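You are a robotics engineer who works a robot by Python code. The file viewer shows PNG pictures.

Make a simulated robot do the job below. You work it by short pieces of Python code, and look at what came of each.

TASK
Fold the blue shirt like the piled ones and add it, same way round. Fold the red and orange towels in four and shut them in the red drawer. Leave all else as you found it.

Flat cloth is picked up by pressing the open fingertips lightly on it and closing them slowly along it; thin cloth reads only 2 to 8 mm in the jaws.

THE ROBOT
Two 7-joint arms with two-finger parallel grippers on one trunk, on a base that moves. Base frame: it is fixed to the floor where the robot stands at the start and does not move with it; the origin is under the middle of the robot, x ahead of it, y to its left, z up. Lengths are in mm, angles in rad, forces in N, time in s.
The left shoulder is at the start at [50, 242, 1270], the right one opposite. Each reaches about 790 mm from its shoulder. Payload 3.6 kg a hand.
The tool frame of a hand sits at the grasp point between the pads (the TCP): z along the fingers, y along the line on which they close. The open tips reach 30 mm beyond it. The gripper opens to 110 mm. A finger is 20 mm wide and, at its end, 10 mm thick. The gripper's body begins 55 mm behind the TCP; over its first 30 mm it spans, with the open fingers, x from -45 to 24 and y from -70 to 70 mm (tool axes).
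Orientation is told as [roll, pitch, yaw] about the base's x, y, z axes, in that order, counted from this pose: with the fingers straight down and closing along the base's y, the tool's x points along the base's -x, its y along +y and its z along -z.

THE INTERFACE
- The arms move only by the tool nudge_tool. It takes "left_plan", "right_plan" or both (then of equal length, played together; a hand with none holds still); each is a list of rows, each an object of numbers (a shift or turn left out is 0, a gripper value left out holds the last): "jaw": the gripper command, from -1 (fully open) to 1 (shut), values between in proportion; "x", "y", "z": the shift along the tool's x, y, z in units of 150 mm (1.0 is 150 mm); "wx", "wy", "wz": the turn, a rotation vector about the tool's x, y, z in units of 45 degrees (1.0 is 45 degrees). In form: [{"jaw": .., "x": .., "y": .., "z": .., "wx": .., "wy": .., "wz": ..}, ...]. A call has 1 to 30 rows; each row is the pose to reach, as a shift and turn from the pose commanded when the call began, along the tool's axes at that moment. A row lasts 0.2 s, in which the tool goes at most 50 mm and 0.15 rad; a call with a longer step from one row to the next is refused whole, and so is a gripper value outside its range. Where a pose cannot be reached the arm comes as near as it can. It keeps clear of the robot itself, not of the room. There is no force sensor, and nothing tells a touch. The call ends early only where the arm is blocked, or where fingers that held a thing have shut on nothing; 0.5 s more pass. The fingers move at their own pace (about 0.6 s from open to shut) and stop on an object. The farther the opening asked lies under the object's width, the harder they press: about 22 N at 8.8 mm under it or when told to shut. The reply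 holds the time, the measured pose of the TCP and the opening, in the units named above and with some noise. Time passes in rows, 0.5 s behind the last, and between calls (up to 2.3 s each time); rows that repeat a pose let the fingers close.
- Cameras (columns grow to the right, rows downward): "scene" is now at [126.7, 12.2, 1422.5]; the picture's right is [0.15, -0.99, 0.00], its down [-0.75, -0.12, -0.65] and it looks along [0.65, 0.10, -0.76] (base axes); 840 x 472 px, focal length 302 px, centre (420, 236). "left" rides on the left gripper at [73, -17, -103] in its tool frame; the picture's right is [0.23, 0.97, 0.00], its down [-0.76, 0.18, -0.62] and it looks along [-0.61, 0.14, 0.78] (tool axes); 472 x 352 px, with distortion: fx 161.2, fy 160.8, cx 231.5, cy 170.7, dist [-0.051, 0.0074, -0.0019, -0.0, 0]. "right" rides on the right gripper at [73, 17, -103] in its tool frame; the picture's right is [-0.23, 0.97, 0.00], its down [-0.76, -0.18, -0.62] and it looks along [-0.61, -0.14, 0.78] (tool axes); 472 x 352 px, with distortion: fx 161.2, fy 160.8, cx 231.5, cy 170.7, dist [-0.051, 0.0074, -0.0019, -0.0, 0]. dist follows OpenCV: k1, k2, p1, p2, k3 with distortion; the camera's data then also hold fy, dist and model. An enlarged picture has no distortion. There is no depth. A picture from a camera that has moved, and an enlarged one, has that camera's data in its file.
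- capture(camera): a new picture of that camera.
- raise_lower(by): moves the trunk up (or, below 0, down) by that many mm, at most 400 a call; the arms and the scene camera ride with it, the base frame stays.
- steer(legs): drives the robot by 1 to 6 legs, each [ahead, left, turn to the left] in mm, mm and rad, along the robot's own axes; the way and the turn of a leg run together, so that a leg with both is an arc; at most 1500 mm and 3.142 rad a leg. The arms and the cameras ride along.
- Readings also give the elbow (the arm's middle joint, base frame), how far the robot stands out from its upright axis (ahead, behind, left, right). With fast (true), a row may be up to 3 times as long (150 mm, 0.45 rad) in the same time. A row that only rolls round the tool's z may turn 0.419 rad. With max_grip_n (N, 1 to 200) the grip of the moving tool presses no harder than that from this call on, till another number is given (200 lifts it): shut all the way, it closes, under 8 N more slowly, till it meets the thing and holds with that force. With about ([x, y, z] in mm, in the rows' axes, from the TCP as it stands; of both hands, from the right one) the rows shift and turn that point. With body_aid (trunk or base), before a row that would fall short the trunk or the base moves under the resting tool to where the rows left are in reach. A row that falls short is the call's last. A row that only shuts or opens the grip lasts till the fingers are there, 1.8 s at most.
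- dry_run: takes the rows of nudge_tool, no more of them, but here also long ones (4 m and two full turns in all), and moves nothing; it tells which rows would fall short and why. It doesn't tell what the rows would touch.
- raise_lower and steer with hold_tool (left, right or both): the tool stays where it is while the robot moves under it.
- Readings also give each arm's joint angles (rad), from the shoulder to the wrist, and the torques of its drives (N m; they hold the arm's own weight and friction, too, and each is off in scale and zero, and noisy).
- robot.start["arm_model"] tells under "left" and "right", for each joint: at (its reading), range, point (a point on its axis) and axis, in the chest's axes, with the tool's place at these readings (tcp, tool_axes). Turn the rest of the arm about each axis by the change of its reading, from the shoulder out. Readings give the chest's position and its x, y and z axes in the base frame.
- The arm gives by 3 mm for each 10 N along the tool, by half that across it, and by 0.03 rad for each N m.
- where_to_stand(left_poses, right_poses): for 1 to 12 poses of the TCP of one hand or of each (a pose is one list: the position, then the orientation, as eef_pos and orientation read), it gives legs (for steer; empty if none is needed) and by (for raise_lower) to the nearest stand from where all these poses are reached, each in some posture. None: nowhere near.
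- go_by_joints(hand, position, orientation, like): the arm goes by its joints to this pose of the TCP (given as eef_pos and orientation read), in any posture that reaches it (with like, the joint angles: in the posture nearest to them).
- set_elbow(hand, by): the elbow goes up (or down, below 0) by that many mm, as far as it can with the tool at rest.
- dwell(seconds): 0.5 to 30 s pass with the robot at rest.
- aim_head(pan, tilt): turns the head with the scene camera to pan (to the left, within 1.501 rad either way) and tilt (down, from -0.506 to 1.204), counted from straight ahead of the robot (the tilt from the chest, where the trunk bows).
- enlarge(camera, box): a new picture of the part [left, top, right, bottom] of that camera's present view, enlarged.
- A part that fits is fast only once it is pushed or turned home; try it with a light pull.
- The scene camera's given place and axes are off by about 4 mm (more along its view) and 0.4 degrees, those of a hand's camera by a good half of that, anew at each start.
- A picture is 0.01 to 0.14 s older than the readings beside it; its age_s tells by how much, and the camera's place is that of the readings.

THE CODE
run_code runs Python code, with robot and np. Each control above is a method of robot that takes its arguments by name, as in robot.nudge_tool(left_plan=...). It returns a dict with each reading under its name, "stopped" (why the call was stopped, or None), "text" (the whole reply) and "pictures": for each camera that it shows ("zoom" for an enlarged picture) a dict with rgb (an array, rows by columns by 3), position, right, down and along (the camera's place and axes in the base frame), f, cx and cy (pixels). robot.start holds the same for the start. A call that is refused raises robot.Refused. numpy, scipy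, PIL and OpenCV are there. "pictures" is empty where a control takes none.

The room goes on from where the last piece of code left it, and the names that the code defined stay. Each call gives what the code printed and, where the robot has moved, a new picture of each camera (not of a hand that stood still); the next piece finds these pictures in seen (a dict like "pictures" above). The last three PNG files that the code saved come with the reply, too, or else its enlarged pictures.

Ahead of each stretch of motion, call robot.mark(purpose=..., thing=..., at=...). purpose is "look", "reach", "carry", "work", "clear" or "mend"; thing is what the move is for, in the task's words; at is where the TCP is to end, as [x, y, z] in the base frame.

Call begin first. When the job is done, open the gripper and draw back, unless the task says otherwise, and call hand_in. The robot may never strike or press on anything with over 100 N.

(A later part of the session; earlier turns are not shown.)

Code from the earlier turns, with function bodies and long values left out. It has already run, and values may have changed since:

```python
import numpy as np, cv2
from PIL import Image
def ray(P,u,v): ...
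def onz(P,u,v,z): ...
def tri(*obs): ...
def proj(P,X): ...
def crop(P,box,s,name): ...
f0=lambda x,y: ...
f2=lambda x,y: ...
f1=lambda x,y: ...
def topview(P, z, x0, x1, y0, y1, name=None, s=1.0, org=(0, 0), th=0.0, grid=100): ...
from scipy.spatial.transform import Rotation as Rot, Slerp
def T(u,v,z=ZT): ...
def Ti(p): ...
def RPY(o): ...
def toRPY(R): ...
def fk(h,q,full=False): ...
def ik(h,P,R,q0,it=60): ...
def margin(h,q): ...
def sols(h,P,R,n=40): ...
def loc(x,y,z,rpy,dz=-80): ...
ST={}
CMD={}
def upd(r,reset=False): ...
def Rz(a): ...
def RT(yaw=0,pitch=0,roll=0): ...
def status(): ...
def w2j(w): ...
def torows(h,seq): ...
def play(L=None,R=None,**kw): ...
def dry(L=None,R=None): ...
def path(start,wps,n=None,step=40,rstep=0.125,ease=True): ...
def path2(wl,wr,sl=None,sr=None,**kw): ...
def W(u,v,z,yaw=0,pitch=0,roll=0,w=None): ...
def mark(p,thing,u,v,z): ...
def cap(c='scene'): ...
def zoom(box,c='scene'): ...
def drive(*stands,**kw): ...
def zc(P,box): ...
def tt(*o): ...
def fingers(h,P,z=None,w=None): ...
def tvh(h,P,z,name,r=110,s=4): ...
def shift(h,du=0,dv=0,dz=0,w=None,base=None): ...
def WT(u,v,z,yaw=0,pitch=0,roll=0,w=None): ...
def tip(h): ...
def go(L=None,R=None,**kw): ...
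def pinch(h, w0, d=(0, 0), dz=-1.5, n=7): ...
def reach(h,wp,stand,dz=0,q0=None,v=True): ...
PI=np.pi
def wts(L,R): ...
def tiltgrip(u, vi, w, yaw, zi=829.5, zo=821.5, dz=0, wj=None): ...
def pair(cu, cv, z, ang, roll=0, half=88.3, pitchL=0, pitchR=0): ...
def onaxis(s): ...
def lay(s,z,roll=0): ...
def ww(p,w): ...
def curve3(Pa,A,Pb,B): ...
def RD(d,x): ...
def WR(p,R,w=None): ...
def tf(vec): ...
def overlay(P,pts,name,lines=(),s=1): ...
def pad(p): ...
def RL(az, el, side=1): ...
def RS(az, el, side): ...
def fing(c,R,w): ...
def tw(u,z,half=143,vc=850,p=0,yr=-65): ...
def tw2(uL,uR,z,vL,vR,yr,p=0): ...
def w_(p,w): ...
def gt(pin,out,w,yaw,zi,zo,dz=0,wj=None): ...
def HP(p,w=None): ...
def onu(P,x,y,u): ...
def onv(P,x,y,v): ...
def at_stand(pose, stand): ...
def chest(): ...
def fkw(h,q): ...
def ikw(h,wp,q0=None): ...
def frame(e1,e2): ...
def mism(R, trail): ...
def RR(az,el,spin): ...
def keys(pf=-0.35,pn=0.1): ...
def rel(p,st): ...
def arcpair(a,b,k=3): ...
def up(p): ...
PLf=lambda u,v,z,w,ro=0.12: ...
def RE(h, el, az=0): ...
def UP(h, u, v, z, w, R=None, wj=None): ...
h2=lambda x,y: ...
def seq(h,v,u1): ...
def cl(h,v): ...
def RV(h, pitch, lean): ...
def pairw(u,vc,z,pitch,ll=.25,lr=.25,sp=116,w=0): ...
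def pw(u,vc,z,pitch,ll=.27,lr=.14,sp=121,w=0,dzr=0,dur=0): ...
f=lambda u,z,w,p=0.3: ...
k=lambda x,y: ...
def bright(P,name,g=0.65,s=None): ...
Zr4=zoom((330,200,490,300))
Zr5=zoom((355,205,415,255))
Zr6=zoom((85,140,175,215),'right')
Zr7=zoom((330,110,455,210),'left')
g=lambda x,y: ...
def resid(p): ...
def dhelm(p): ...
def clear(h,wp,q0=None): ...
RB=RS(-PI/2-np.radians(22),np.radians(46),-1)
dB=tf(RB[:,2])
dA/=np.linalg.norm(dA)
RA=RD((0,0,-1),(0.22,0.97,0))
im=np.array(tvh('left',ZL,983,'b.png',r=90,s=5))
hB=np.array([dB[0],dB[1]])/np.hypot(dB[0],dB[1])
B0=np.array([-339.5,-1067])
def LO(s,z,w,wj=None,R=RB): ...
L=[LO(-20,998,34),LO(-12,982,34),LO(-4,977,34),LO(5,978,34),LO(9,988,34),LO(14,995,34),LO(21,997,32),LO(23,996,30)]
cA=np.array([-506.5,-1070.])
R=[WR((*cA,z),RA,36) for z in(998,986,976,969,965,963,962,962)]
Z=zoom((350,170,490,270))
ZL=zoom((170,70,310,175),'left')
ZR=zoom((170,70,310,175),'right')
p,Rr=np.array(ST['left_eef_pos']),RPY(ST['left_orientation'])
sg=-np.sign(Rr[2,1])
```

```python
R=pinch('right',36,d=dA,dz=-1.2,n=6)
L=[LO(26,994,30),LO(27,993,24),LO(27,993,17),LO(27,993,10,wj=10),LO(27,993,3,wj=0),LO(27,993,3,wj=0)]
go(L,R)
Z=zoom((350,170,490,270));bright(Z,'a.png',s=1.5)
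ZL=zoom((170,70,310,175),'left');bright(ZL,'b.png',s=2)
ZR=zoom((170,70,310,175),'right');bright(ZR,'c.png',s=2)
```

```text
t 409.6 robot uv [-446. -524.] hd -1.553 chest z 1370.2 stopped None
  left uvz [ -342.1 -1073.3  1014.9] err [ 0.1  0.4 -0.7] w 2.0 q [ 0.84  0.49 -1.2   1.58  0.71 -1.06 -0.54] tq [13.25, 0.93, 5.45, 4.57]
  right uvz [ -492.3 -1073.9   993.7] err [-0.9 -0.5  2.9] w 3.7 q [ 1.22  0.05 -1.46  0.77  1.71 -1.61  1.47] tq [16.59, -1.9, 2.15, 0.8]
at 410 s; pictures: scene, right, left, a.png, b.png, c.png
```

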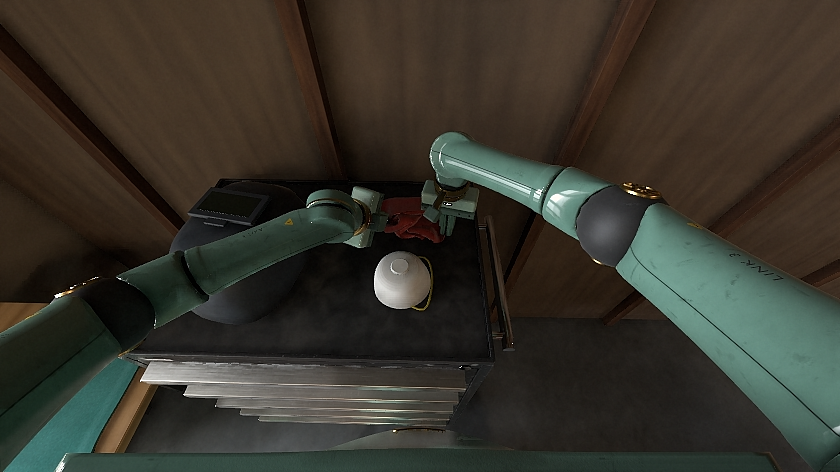

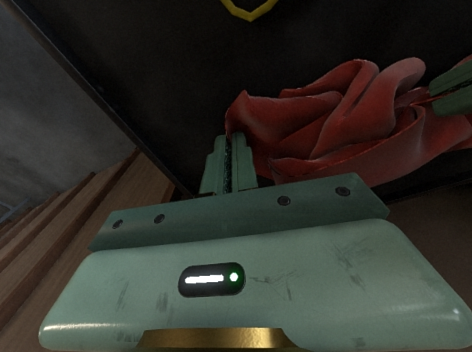

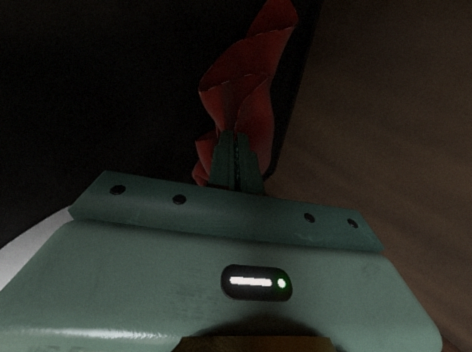

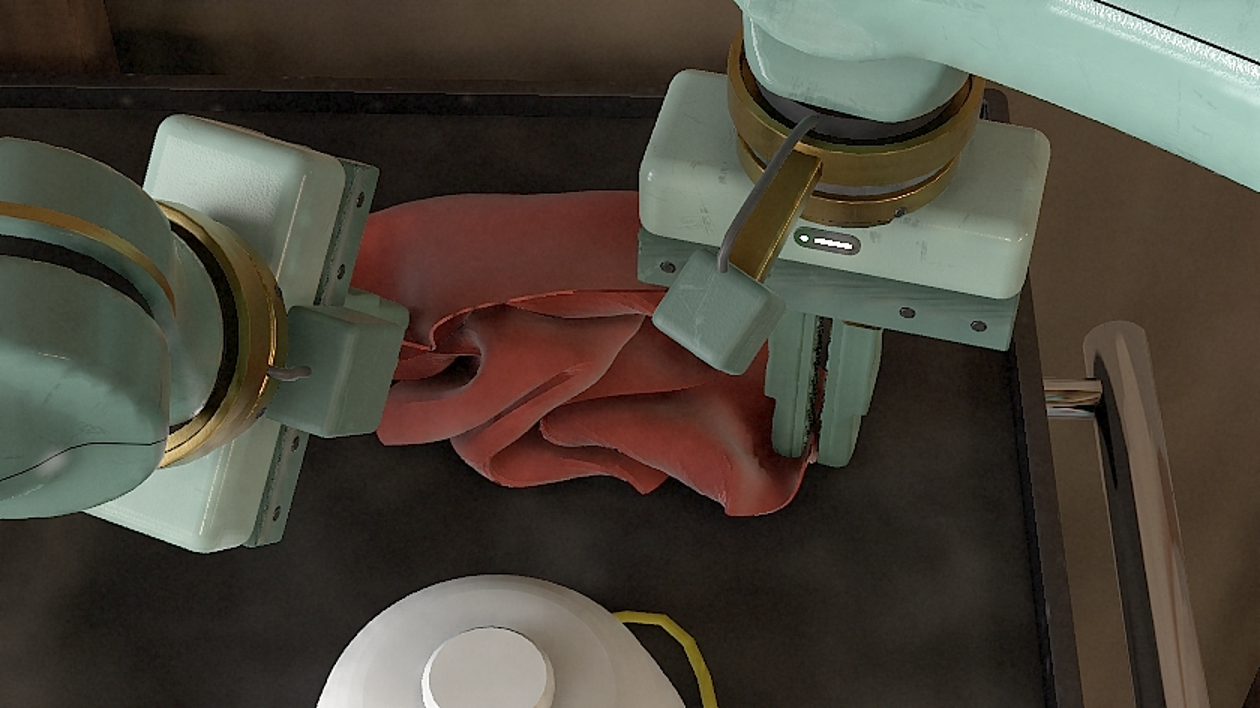

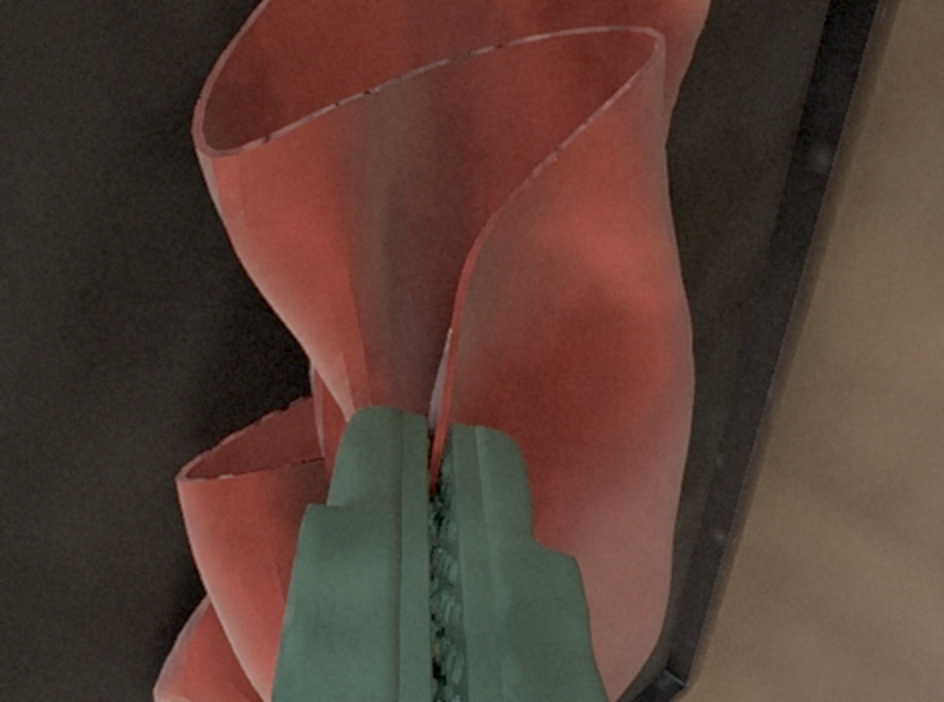

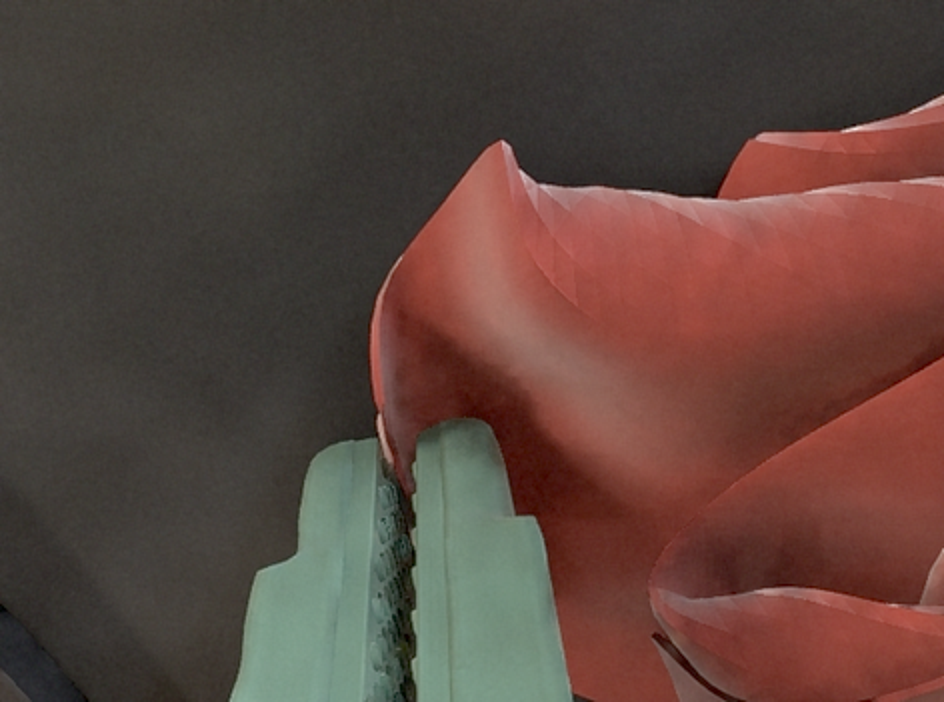

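```python
RVh=lambda h,pitch,lean,hd:Rz(hd)@RV(h,pitch,lean)
def sl(Ra,Rb,s): return Slerp([0,1],Rot.from_matrix([Ra,Rb]))(s).as_matrix()
RL1,RR1=RVh('left',-0.25,0.55,-PI/2),RVh('right',-0.25,0.55,-PI/2)
wl=[WR((-348,-1094,1035),sl(RB,RL1,.08),0),WR((-335,-1100,1130),sl(RB,RL1,.45),0),WR((-290,-1100,1290),RL1,0)]
wr=[WR((-495,-1076,1010),sl(RA,RR1,.06),0),WR((-510,-1092,1120),sl(RA,RR1,.5),0),WR((-550,-1100,1290),RR1,0)]
L,R=path2(wl,wr,step=32);print(len(L))
mark('carry','red towel',*Ti(L[-1][0]))
go(L,R)
Z=zoom((270,40,580,320));bright(Z,'a.png',s=1.5)
```

```text
18
t 413.7 robot uv [-446. -524.] hd -1.553 chest z 1370.1 stopped None
  left uvz [ -274.7 -1092.5  1314.6] err [-0.3  1.2 -0.2] w 2.0 q [ 1.48  0.58 -1.    1.31  2.2  -1.81 -0.39] tq [16.24, 1.59, 5.94, 2.2]
  right uvz [ -566.8 -1093.3  1314.8] err [-1.2  0.3  0. ] w 2.4 q [ 1.46  0.55 -0.97  1.36  2.13 -1.81 -0.27] tq [21.08, 0.53, 4.27, 1.26]
at 415 s; pictures: scene, right, left, a.png
```

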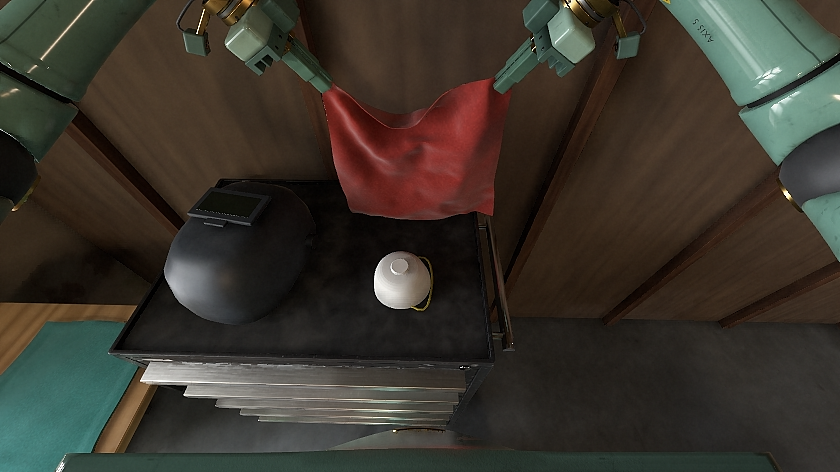

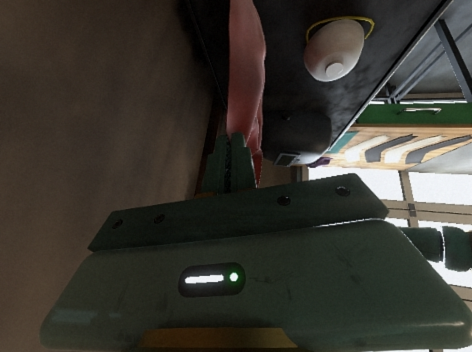

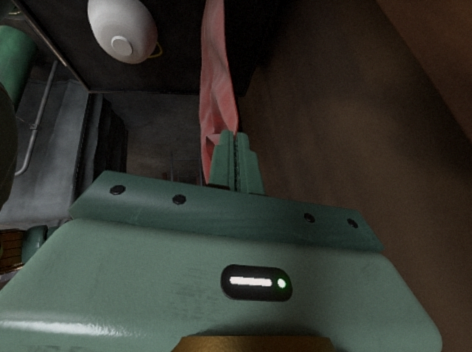

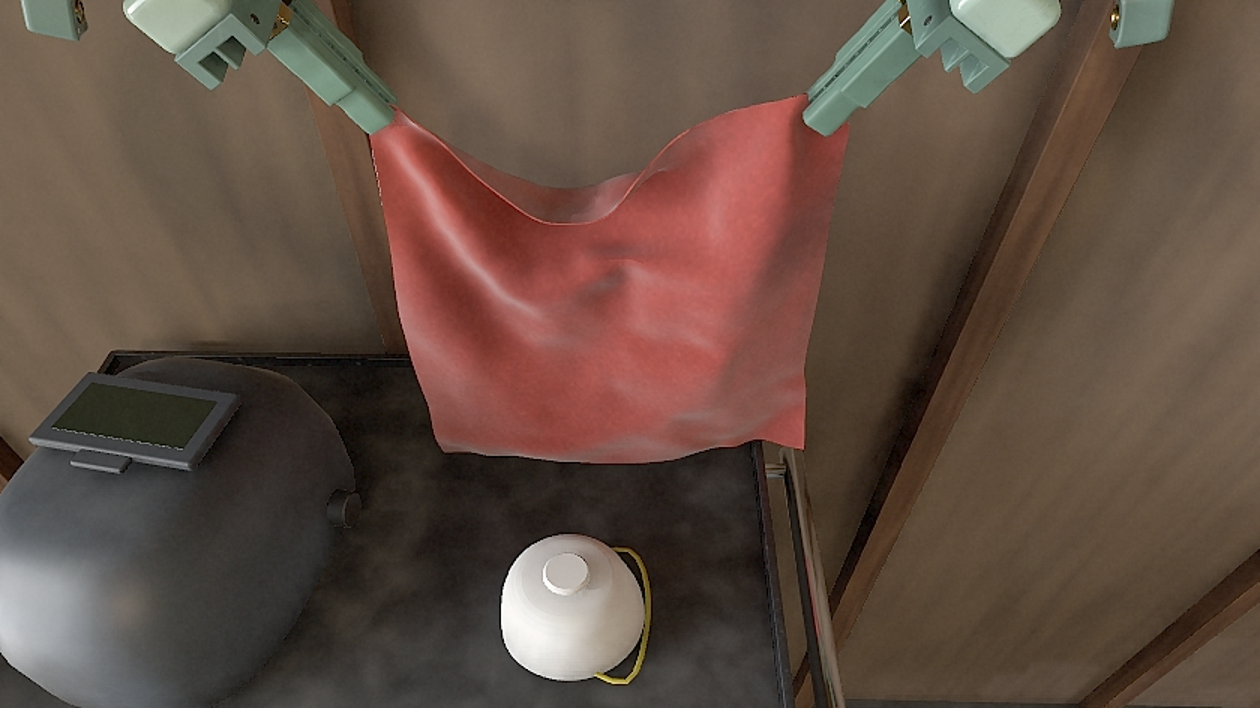

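```python
top=[(400,110),(440,143),(490,190),(540,220),(590,222),(620,205),(650,163),(690,128),(740,108),(805,95)]
Q=np.array([onv(Z,*g(*p),-1100) for p in top]);print(Q.tolist(),np.linalg.norm(np.diff(Q,axis=0),axis=1).sum(),tip('left'),tip('right'))
print('bottom',Ti(onz(Z,*g(443,450),964)).round(),Ti(onz(Z,*g(803,448),964)).round(),onv(Z,*g(443,450),-1110),onv(Z,*g(803,448),-1110))
Z2=zoom((295,55,365,125));bright(Z2,'a.png')
Z3=zoom((465,50,535,120));bright(Z3,'b.png')
```

```text
[[-298.0, -1100.0, 1296.0], [-319.0, -1100.0, 1276.0], [-347.0, -1100.0, 1244.0], [-378.0, -1100.0, 1222.0], [-413.0, -1100.0, 1221.0], [-434.0, -1100.0, 1234.0], [-453.0, -1100.0, 1264.0], [-477.0, -1100.0, 1287.0], [-506.0, -1100.0, 1299.0], [-544.0, -1100.0, 1307.0]] 308.2159871560795 [ -290.34668294 -1098.89747545  1289.84903106] [ -551.1912882  -1099.71052854  1290.01099095]
bottom [ -262. -1116.   964.] [ -612. -1125.   964.] [ -265. -1110.   970.] [ -606. -1110.   981.]
at 417 s; pictures: a.png, b.png
```

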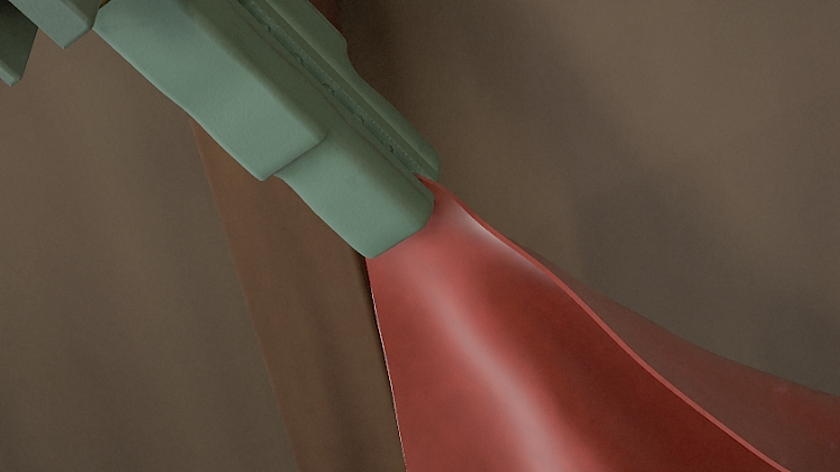

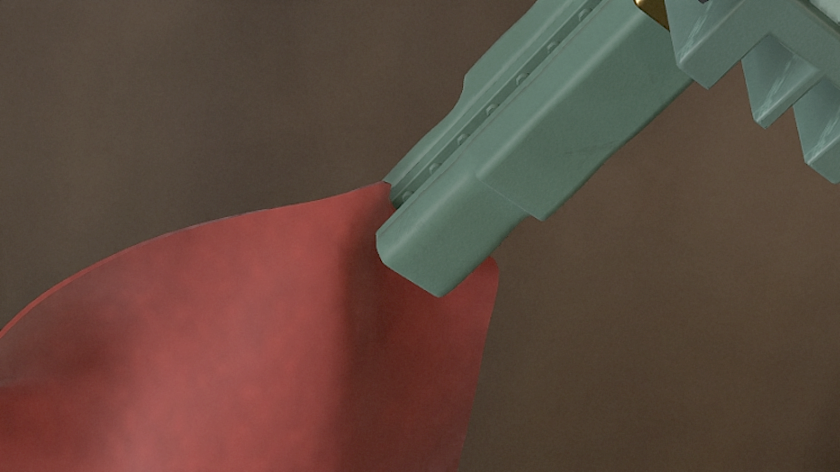

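```python
RL2,RR2=RVh('left',-0.2,0.6,-PI/2),RVh('right',-0.2,0.6,-PI/2)
wl=[WR((-288,-1095,1385),sl(RL1,RL2,.5),0),WR((-290,-990,1410),RL2,0)]
wr=[WR((-575,-1095,1378),sl(RR1,RR2,.5),0),WR((-598,-990,1400),RR2,0)]
L,R=path2(wl,wr,step=35);mark('carry','red towel',*Ti(L[-1][0]))
go(L,R)
v0=730
def test(SA,ch,pf,rf,show=False):
    dz=ST['chest position'][2]-ch;up=lambda p:(p[0]+[0,0,dz],p[1],p[2])
    KL=[WT(312,v0-20,1160,-PI+1e-3,pf,rf-0.1,0),WT(312,v0+90,1040,-PI+1e-3,pf*.5,0,0),WT(312,v0+190,950,-PI+1e-3,0,0,0),WT(312,v0+100,930,-PI+1e-3,pf*.5,0,0),WT(314,v0+5,832,-PI+1e-3,pf,rf,0)]
    KR=[WT(0,v0-20,1148,0,-0.2,0,0),WT(0,v0+90,1028,0,0,0.2,0),WT(0,v0+190,938,0,0.05,0.35,0),WT(0,v0+100,920,0,0,0.25,0),WT(0,v0+15,832,0,-0.2,0.3,0)]
    kl,kr=[at_stand(up(k),SA) for k in KL],[at_stand(up(k),SA) for k in KR]
    L,R=path2(kl,kr);idx=np.unique(np.linspace(0,len(L)-1,30).round().astype(int))
    r=robot.dry_run(left_plan=torows('left',[L[i] for i in idx]),right_plan=torows('right',[R[i] for i in idx]));return r['text'][:170]
for SA,ch,pf,rf in[((-290,v0+215,-0.65),1250,-0.2,0),((-280,v0+215,-0.8),1250,-0.1,0),((-280,v0+215,-0.8),1220,0,-0.1),((-270,v0+230,-0.9),1220,0,0),((-280,v0+240,-0.9),1220,0,0)]:
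    print(SA,ch,pf,rf,test(SA,ch,pf,rf))
```

```text
t 418.8 robot uv [-446. -524.] hd -1.553 chest z 1370.2 stopped None
  left uvz [-272.1 -983.2 1432.7] err [ 1.   1.9 -1.6] w 2.0 q [ 1.72  0.76 -1.02  1.62  2.57 -1.95 -0.01] tq [13.78, -0.2, 5.41, -0.56]
  right uvz [-615.5 -984.6 1423.4] err [-0.6  0.5 -0.9] w 2.4 q [ 1.67  0.81 -0.96  1.67  2.55 -1.97  0.03] tq [17.5, 0.35, 4.26, -1.38]
(-290, 945, -0.65) 1250 -0.2 0 every row is in reach
(-280, 945, -0.8) 1250 -0.1 0 every row is in reach
(-280, 945, -0.8) 1220 0 -0.1 every row is in reach
(-270, 960, -0.9) 1220 0 0 every row is in reach
(-280, 970, -0.9) 1220 0 0 every row is in reach
at 421 s; pictures: scene, right, left
```

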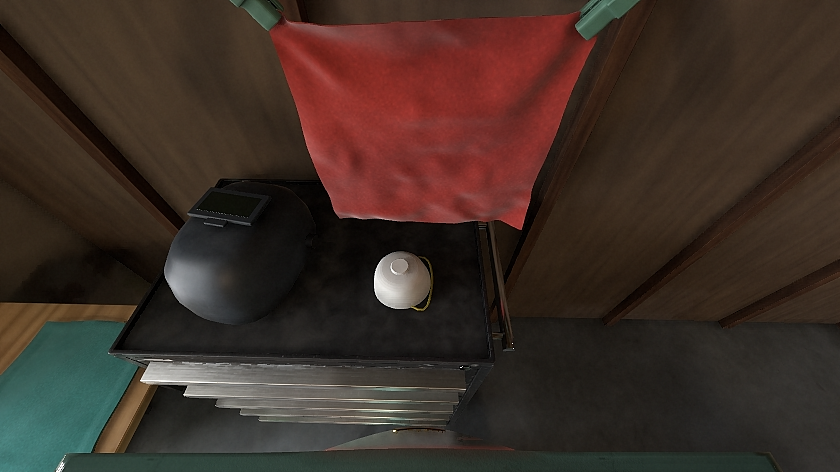

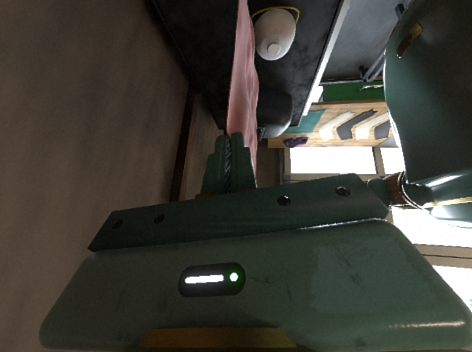

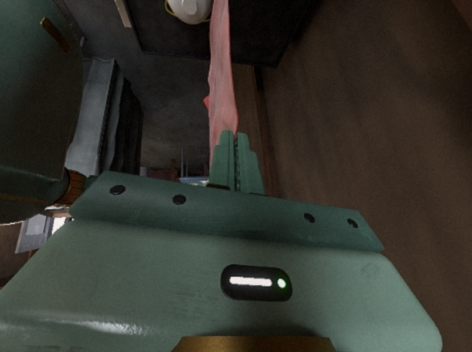

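```python
SA=(-280,945,-0.8)
mark('carry','red towel',160,730,1430)
drive((-468,-290,-1.45),(-487,20,-0.05),(-485,700,0),SA)
print(tip('left'),tip('right'))
```

```text
legs [[-234.8, -5.56, 0.1], [-244.71, 232.39, 1.4], [-15.0, 679.91, 0.05], [95.95, 313.79, -0.8]]
t 433.5 robot uv [-269.  939.] hd -0.806 chest z 1370.1 stopped None
  left uvz [ 171.   716.4 1432.8] err [0. 0. 0.] w 2.0 q [ 1.73  0.76 -1.02  1.61  2.57 -1.95 -0.01] tq [13.73, -0.16, 6.05, -0.23]
  right uvz [ -80.8  483.7 1423.9] err [0. 0. 0.] w 2.4 q [ 1.67  0.81 -0.97  1.67  2.55 -1.97  0.03] tq [16.72, 0.14, 4.35, -1.18]
[ 161.92679008  701.28084311 1408.5455765 ] [ -65.02740436  491.47522776 1399.59539607]
at 434 s; pictures: scene, right, left
```

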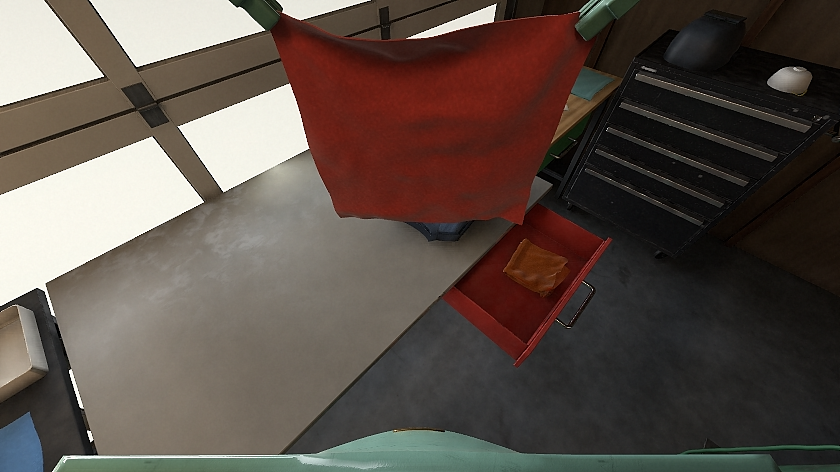

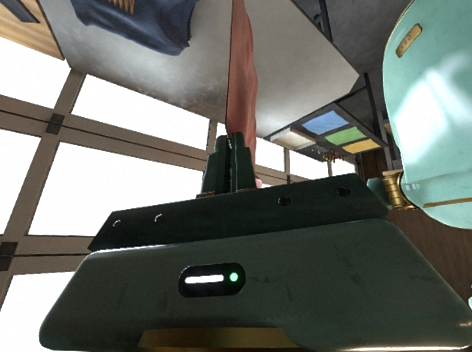

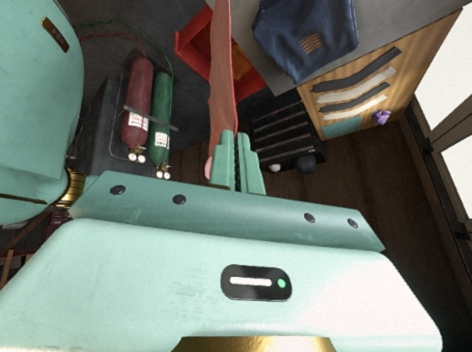

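```python
mark('carry','red towel',310,700,1215)
r=robot.aim_head(pan=0,tilt=1.1);upd(r,True)
r=robot.raise_lower(by=-135);upd(r,True)
K0L=WT(310,v0-35,1186,-PI+1e-3,-0.02,-0.1,0);K0R=WT(0,v0-35,1176,0,-0.25,0,0)
def arcpair2(a,b,k=3,dep=22):
    gp=lambda p:p[0]+dep*p[1][:,2]
    l0,r0,l1,r1=gp(CMD['left']),gp(CMD['right']),gp(a),gp(b);wl=[];wr=[]
    an=lambda d:np.arctan2(d[1],d[0]);a0,a1=an(l0-r0),an(l1-r1);da=(a1-a0+PI)%(2*PI)-PI
    d0,d1=np.linalg.norm((l0-r0)[:2]),np.linalg.norm((l1-r1)[:2])
    for s in np.linspace(0,1,k+1)[1:]:
        c=(1-s)*(l0+r0)/2+s*(l1+r1)/2;d=(d0+s*(d1-d0))/2*np.array([np.cos(a0+s*da),np.sin(a0+s*da),0]);d[2]=((1-s)*(l0-r0)[2]+s*(l1-r1)[2])/2
        for out,h,e,sg in((wl,'left',a,1),(wr,'right',b,-1)):
            R=sl(CMD[h][1],e[1],s);out.append((c+sg*d-dep*R[:,2],R,0))
    print('turn',round(da,2),'span',round(d0),round(d1));return wl,wr
wl,wr=arcpair2(K0L,K0R);L,R=path2(wl,wr,step=32,rstep=0.1)
print(np.round([np.linalg.norm((l[0]+22*l[1][:,2])-(r[0]+22*r[1][:,2])) for l,r in zip(L,R)]))
go(L,R)
Z=zoom((230,0,500,290));bright(Z,'a.png',g=.8)
ZL=zoom((170,20,300,160),'left');bright(ZL,'b.png',g=.8)
ZR=zoom((170,20,300,160),'right');bright(ZR,'c.png',g=.8)
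```

```text
turn -0.74 span 317 312
[317. 316. 316. 316. 315. 314. 314. 313. 313. 312. 312.]
t 441.5 robot uv [-269.  939.] hd -0.806 chest z 1235.1 stopped None
  left uvz [ 309.5  697.1 1214.7] err [ 0.1 -0.9 -1.1] w 2.0 q [ 1.81  0.58 -1.2   1.2   2.48 -2.49 -0.73] tq [15.47, 0.99, 5.52, 0.91]
  right uvz [  -8.   694.6 1204.5] err [-0.6 -0.4 -0.6] w 2.4 q [ 2.15  0.3  -1.51  1.97  2.38 -1.7   1.41] tq [14.13, 2.48, 4.57, -3.33]
at 443 s; pictures: scene, right, left, a.png, b.png, c.png
```

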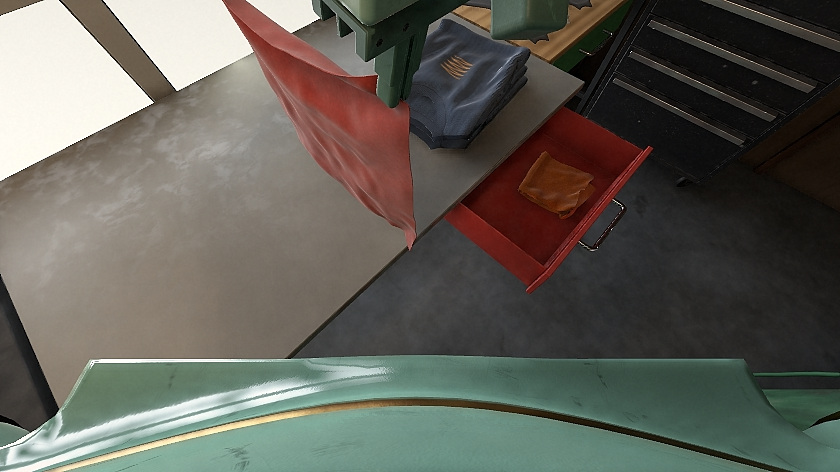

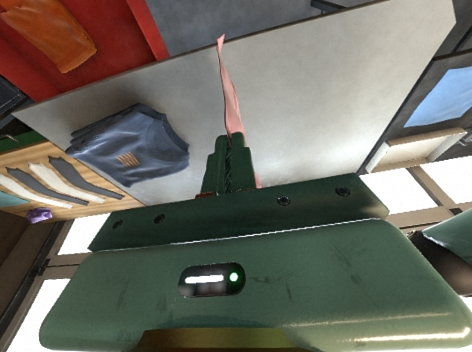

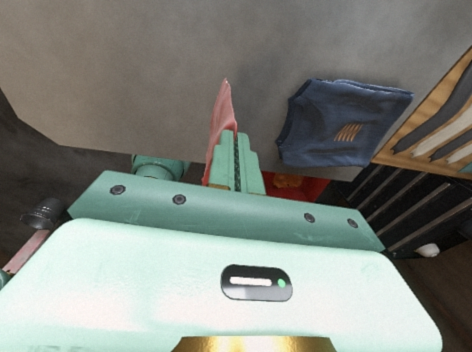

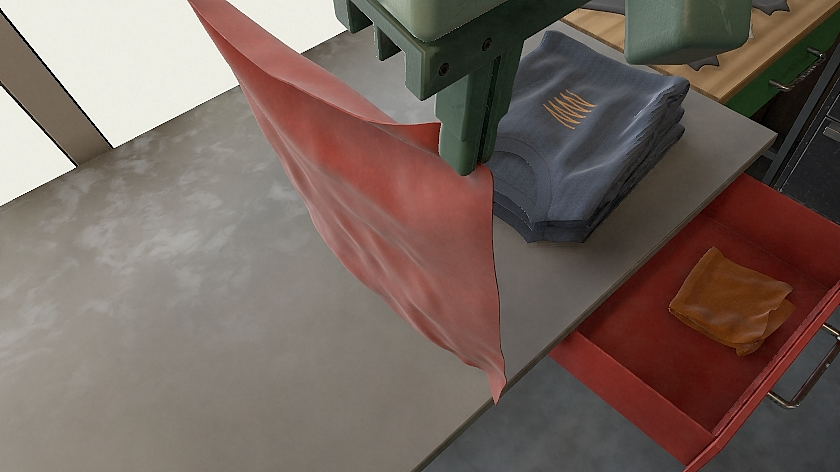

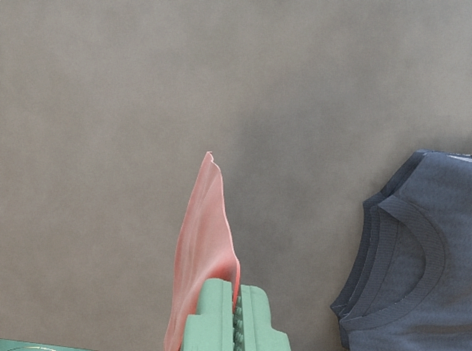

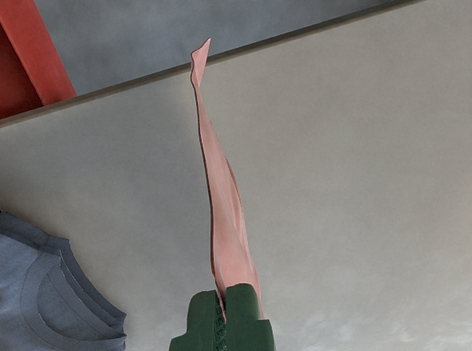

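```python
print('near',tt((Z,497,404),(ZR,211,38)),tt((Z,506,381),(ZR,191,54)))
print('far',[onv(ZL,209,151,v).tolist() for v in(695,705)],[Ti(onz(ZL,209,151,z)).round().tolist() for z in(850,870)],tt((Z,312,222),(ZL,209,151)))
print('edge',Ti(onz(ZR,100,88,822)).round(),Ti(onz(ZR,350,20,822)).round(),Ti(onz(Z,560,337,822)).round(),Ti(onz(Z,430,453,822)).round())
print('mid bottom',[onv(Z,x,y,v).tolist() for x,y in((400,315),(450,350),(350,273)) for v in(705,720)])
```

```text
near (array([-26.2, 705.5, 908. ]), [1.8, 1.8]) (array([-26.1, 690.5, 937.9]), [2.8, 2.8])
far [[338.0, 695.0, 995.0], [353.0, 705.0, 1107.0]] [[319.0, 682.0, 850.0], [322.0, 684.0, 870.0]] (array([326.2, 686.2, 903. ]), [0.8, 0.8])
edge [  1. 587. 822.] [  6. 829. 822.] [ 12. 553. 822.] [ 17. 778. 822.]
mid bottom [[128.0, 705.0, 915.0], [96.0, 720.0, 962.0], [43.0, 705.0, 937.0], [20.0, 720.0, 982.0], [220.0, 705.0, 909.0], [179.0, 720.0, 957.0]]
at 443 s; pictures: none, as the robot has not moved
```

```python
wl=[WT(311,702,1140,-PI+1e-3,-0.02,-0.1,0),WT(312,745,1095,-PI+1e-3,0,-0.05,0),WT(312,900,942,-PI+1e-3,0,0,0)]
wr=[WT(1,702,1127,0,-0.22,0,0),WT(1,745,1082,0,-0.15,0.1,0),WT(0,903,929,0,0,0.3,0)]
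L,R=path2(wl,wr,step=30)
mark('work','red towel',312,900,972)
go(L,R)
ZL=zoom((190,50,390,200),'left');bright(ZL,'b.png',g=.8,s=2)
ZR=zoom((60,70,270,230),'right');bright(ZR,'c.png',g=.8,s=2)
Z=zoom((230,130,470,340));bright(Z,'a.png',g=.8)
```

```text
DRY: right hand would fall short: row 10, 11, 12, 13 (row 10: the arm would meet the robot's body; short by 26.0 mm and 0.035 rad; the last pose is in reach with the trunk moved by 50.0 mm; with body_aid the robot looks for a place from which the rows are in reach)
Traceback (most recent call last):
  File "code193", line 5, in <module>
    go(L,R)
    ~~^^^^^
  File "code32", line 9, in go
    print('DRY:',r['text']);raise RuntimeError('not in reach; nothing moved')
                            ^^^^^^^^^^^^^^^^^^^^^^^^^^^^^^^^^^^^^^^^^^^^^^^^^
RuntimeError: not in reach; nothing moved
at 443 s; pictures: scene
```

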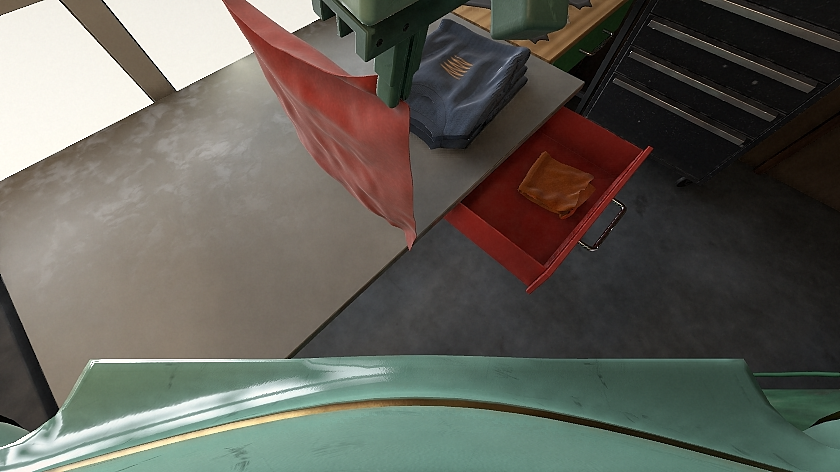

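```python
wl=[WT(311,692,1140,-PI+1e-3,-0.02,-0.1,0),WT(312,735,1095,-PI+1e-3,0,-0.05,0),WT(312,890,942,-PI+1e-3,0,0,0)]
for p,ro in((0,0.45),(0.1,0.45),(0.1,0.6),(0.2,0.5),(0.2,0.65)):
    wr=[WT(1,692,1127,0,-0.22,0,0),WT(1,735,1082,0,-0.12,0.15,0),WT(-8*np.sin(p),890+10*np.sin(ro),931,0,p,ro,0)]
    L,R=path2(wl,wr,step=30);print(p,ro,end=' ');r=dry(L,R)
    if 'every row' in r['text']: break
go(L,R)
ZL=zoom((190,50,390,200),'left');bright(ZL,'b.png',g=.8,s=2)
ZR=zoom((60,70,270,230),'right');bright(ZR,'c.png',g=.8,s=2)
Z=zoom((230,130,470,340));bright(Z,'a.png',g=.8)
```

```text
0 0.45 dry: every row is in reach
t 445.9 robot uv [-269.  939.] hd -0.806 chest z 1233.9 stopped None
  left uvz [312.7 890.2 970.5] err [ 0.7  0.2 -1.5] w 2.0 q [ 1.05  1.18 -1.02  1.84  1.98 -1.95 -1.11] tq [9.73, 7.43, 6.78, 1.72]
  right uvz [2.000e-01 8.817e+02 9.567e+02] err [ 0.2  0.4 -1.3] w 2.4 q [ 1.47 -0.09 -1.74  1.81  1.89 -1.26  1.41] tq [13.65, -1.01, 5.04, 1.12]
at 446 s; pictures: scene, right, left, b.png, c.png, a.png
```

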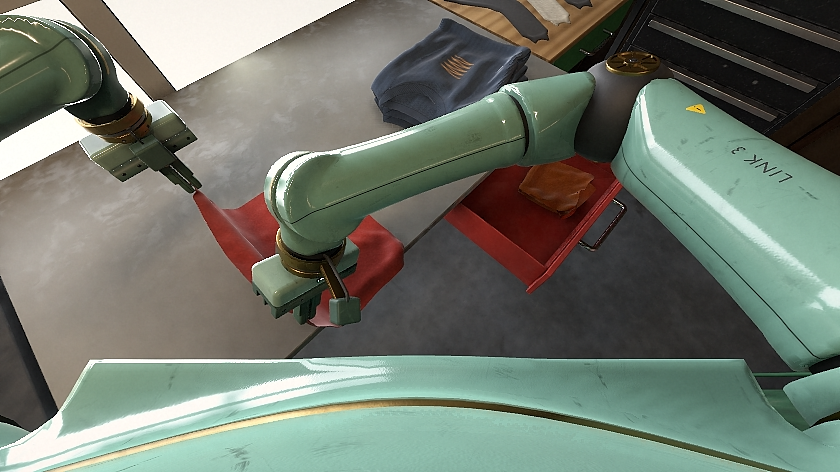

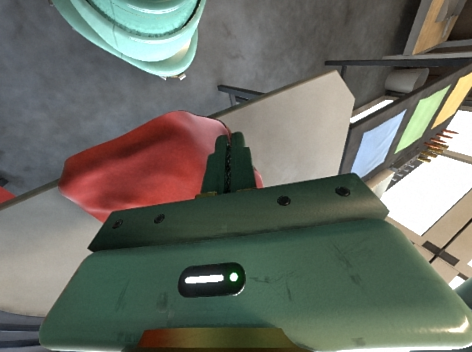

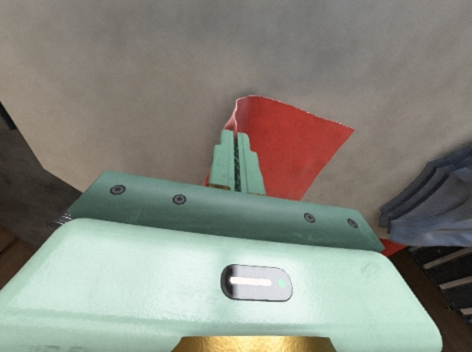

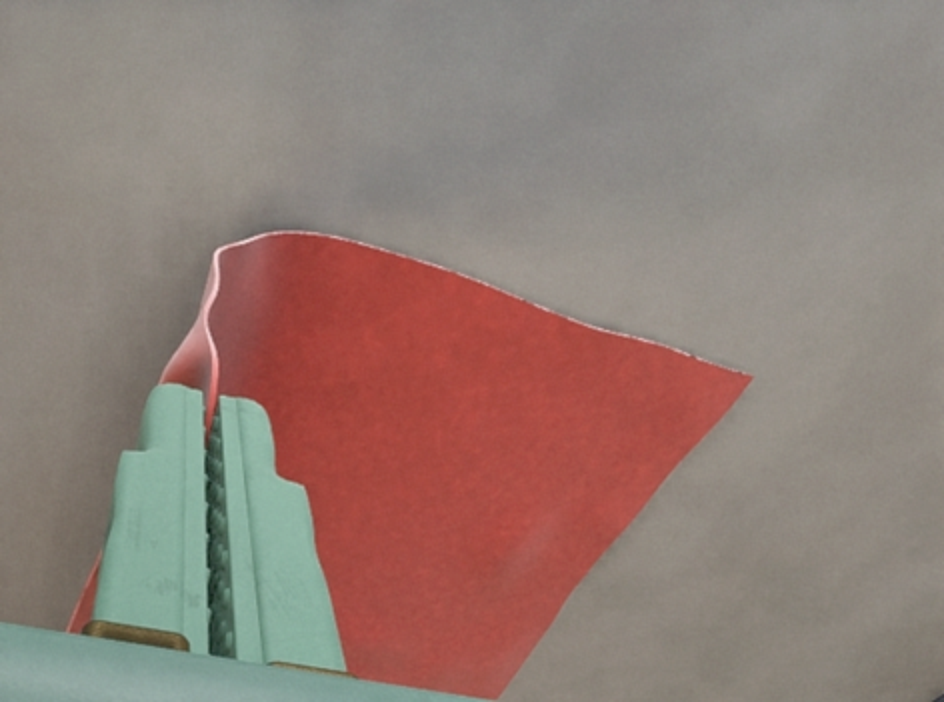

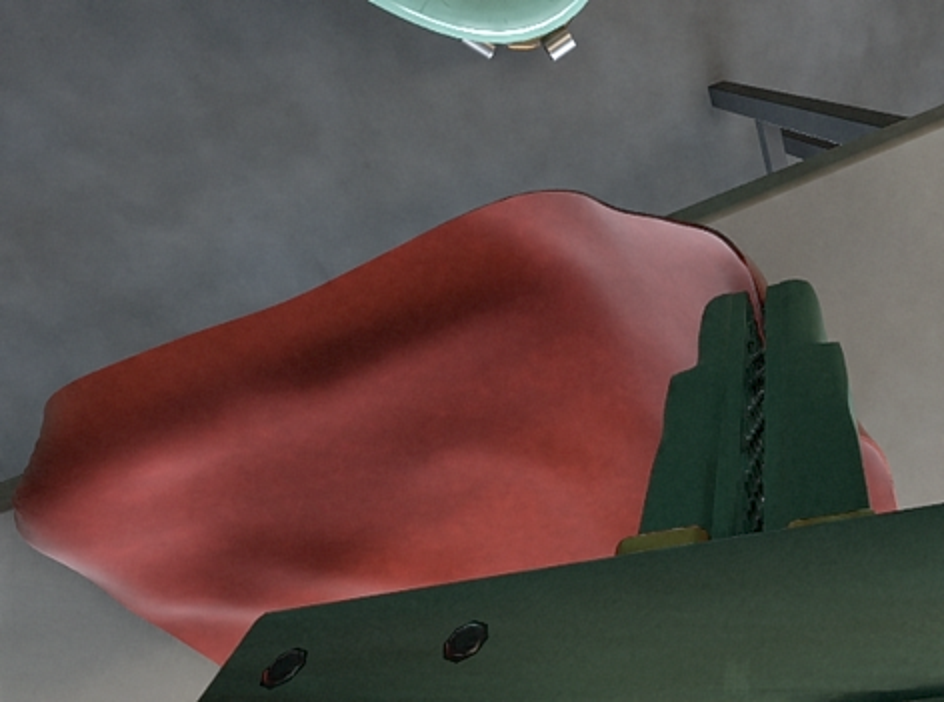

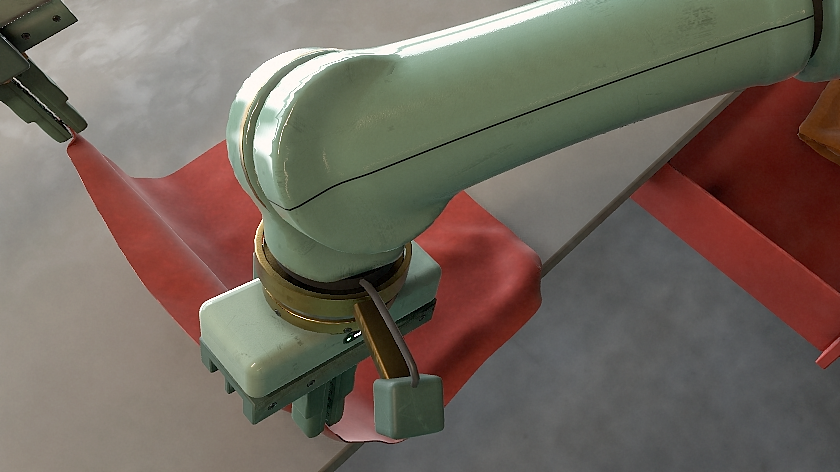

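```python
Z2=zoom((360,205,430,290));bright(Z2,'a.png',g=.7,s=1.5)
Z3=zoom((45,135,135,225),'right');bright(Z3,'b.png',g=.7,s=2)
print('far corner',Ti(onz(ZL,*h2(753,378),823)).round(),'free edge',[Ti(onz(ZL,*h2(*p),823)).round().tolist() for p in((640,505),(500,695))],'far side',[Ti(onz(ZL,*h2(*p),823)).round().tolist() for p in((560,315),(400,253))])
print('scene free edge',[Ti(onz(Z,*p,825)).round().tolist() for p in((463,191),(500,220),(530,245),(541,265))])
print('R cam',[Ti(onz(ZR,*h2(*p),825)).round().tolist() for p in((218,663),(100,585),(20,530))])
print('near side',curve3(Z,[(541,300),(500,347),(470,380)],ZR,[h2(45,405),h2(70,382),h2(200,330),h2(300,293),h2(440,225),h2(530,190)]))
```

```text
far corner [325. 679. 823.] free edge [[265.0, 685.0, 823.0], [140.0, 684.0, 823.0]] far side [[329.0, 762.0, 823.0], [336.0, 825.0, 823.0]]
scene free edge [[122.0, 688.0, 825.0], [75.0, 686.0, 825.0], [37.0, 685.0, 825.0], [16.0, 692.0, 825.0]]
R cam [[92.0, 691.0, 825.0], [44.0, 688.0, 825.0], [17.0, 687.0, 825.0]]
near side [([-9.0, 714.0, 820.0], 3.3), ([-35.0, 779.0, 900.0], 0.0), ([-30.0, 808.0, 873.0], 0.1)]
at 446 s; pictures: a.png, b.png
```

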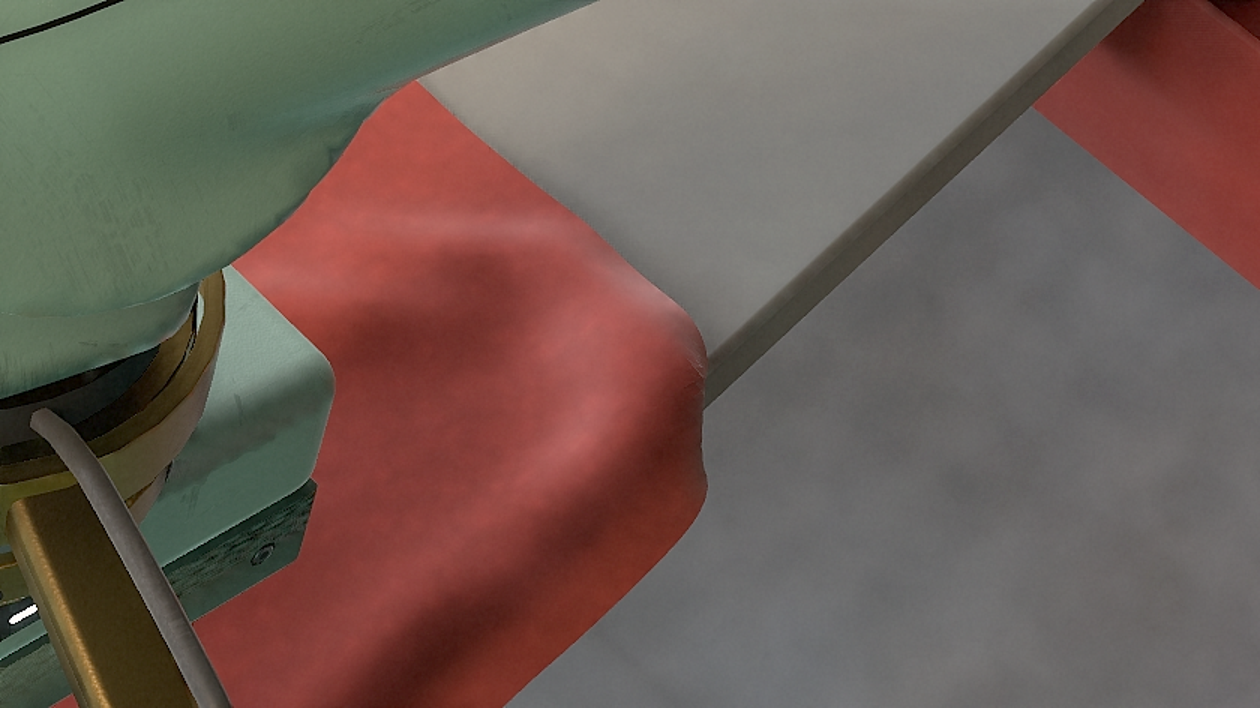

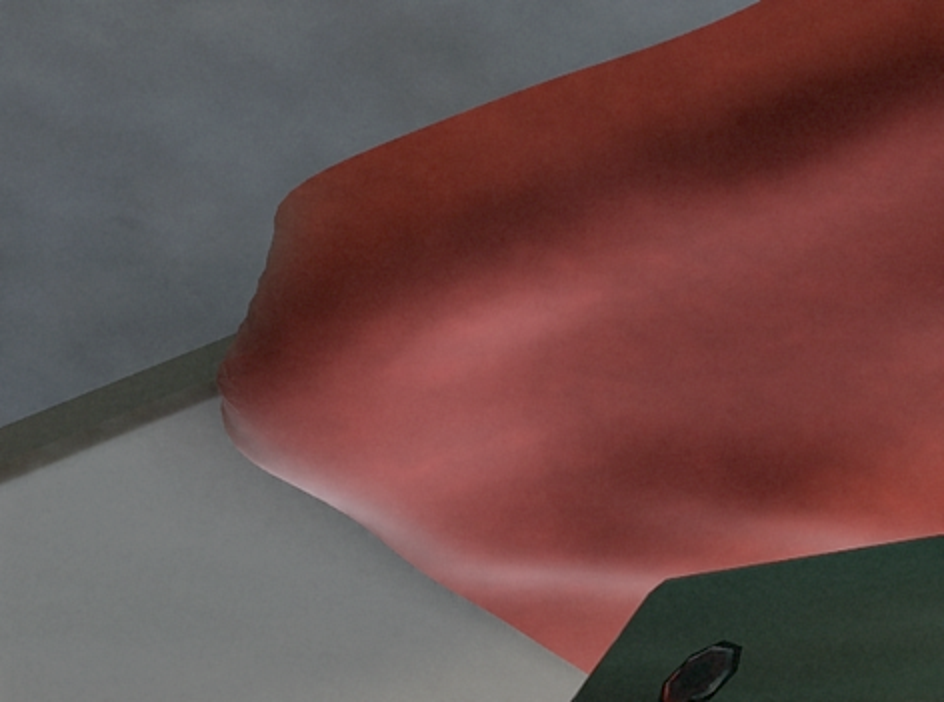

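```python
wl=[WT(312,893,1022,-PI+1e-3,0,0,0)];wr=[WT(0,897,1016,0,0.05,0.55,0)]
L,R=path2(wl,wr,step=25);mark('mend','red towel',312,893,1052)
go(L,R)
ZL=zoom((190,50,390,200),'left');bright(ZL,'b.png',g=.8,s=2)
ZR=zoom((50,80,270,240),'right');bright(ZR,'c.png',g=.8,s=2)
Z=zoom((250,150,450,320));bright(Z,'a.png',g=.8)
```

```text
t 447.8 robot uv [-269.  939.] hd -0.806 chest z 1234.2 stopped None
  left uvz [ 312.8  892.8 1050.8] err [ 0.8 -0.2 -1.2] w 2.0 q [ 1.26  1.21 -1.03  1.87  2.25 -2.19 -0.95] tq [9.52, 4.78, 6.72, 0.59]
  right uvz [   1.2  881.3 1041.5] err [-0.1 -0.  -0. ] w 2.4 q [ 1.57 -0.06 -1.58  1.82  2.17 -1.35  1.4 ] tq [13.75, -1.08, 4.92, -0.25]
at 449 s; pictures: scene, right, left, b.png, c.png, a.png
```

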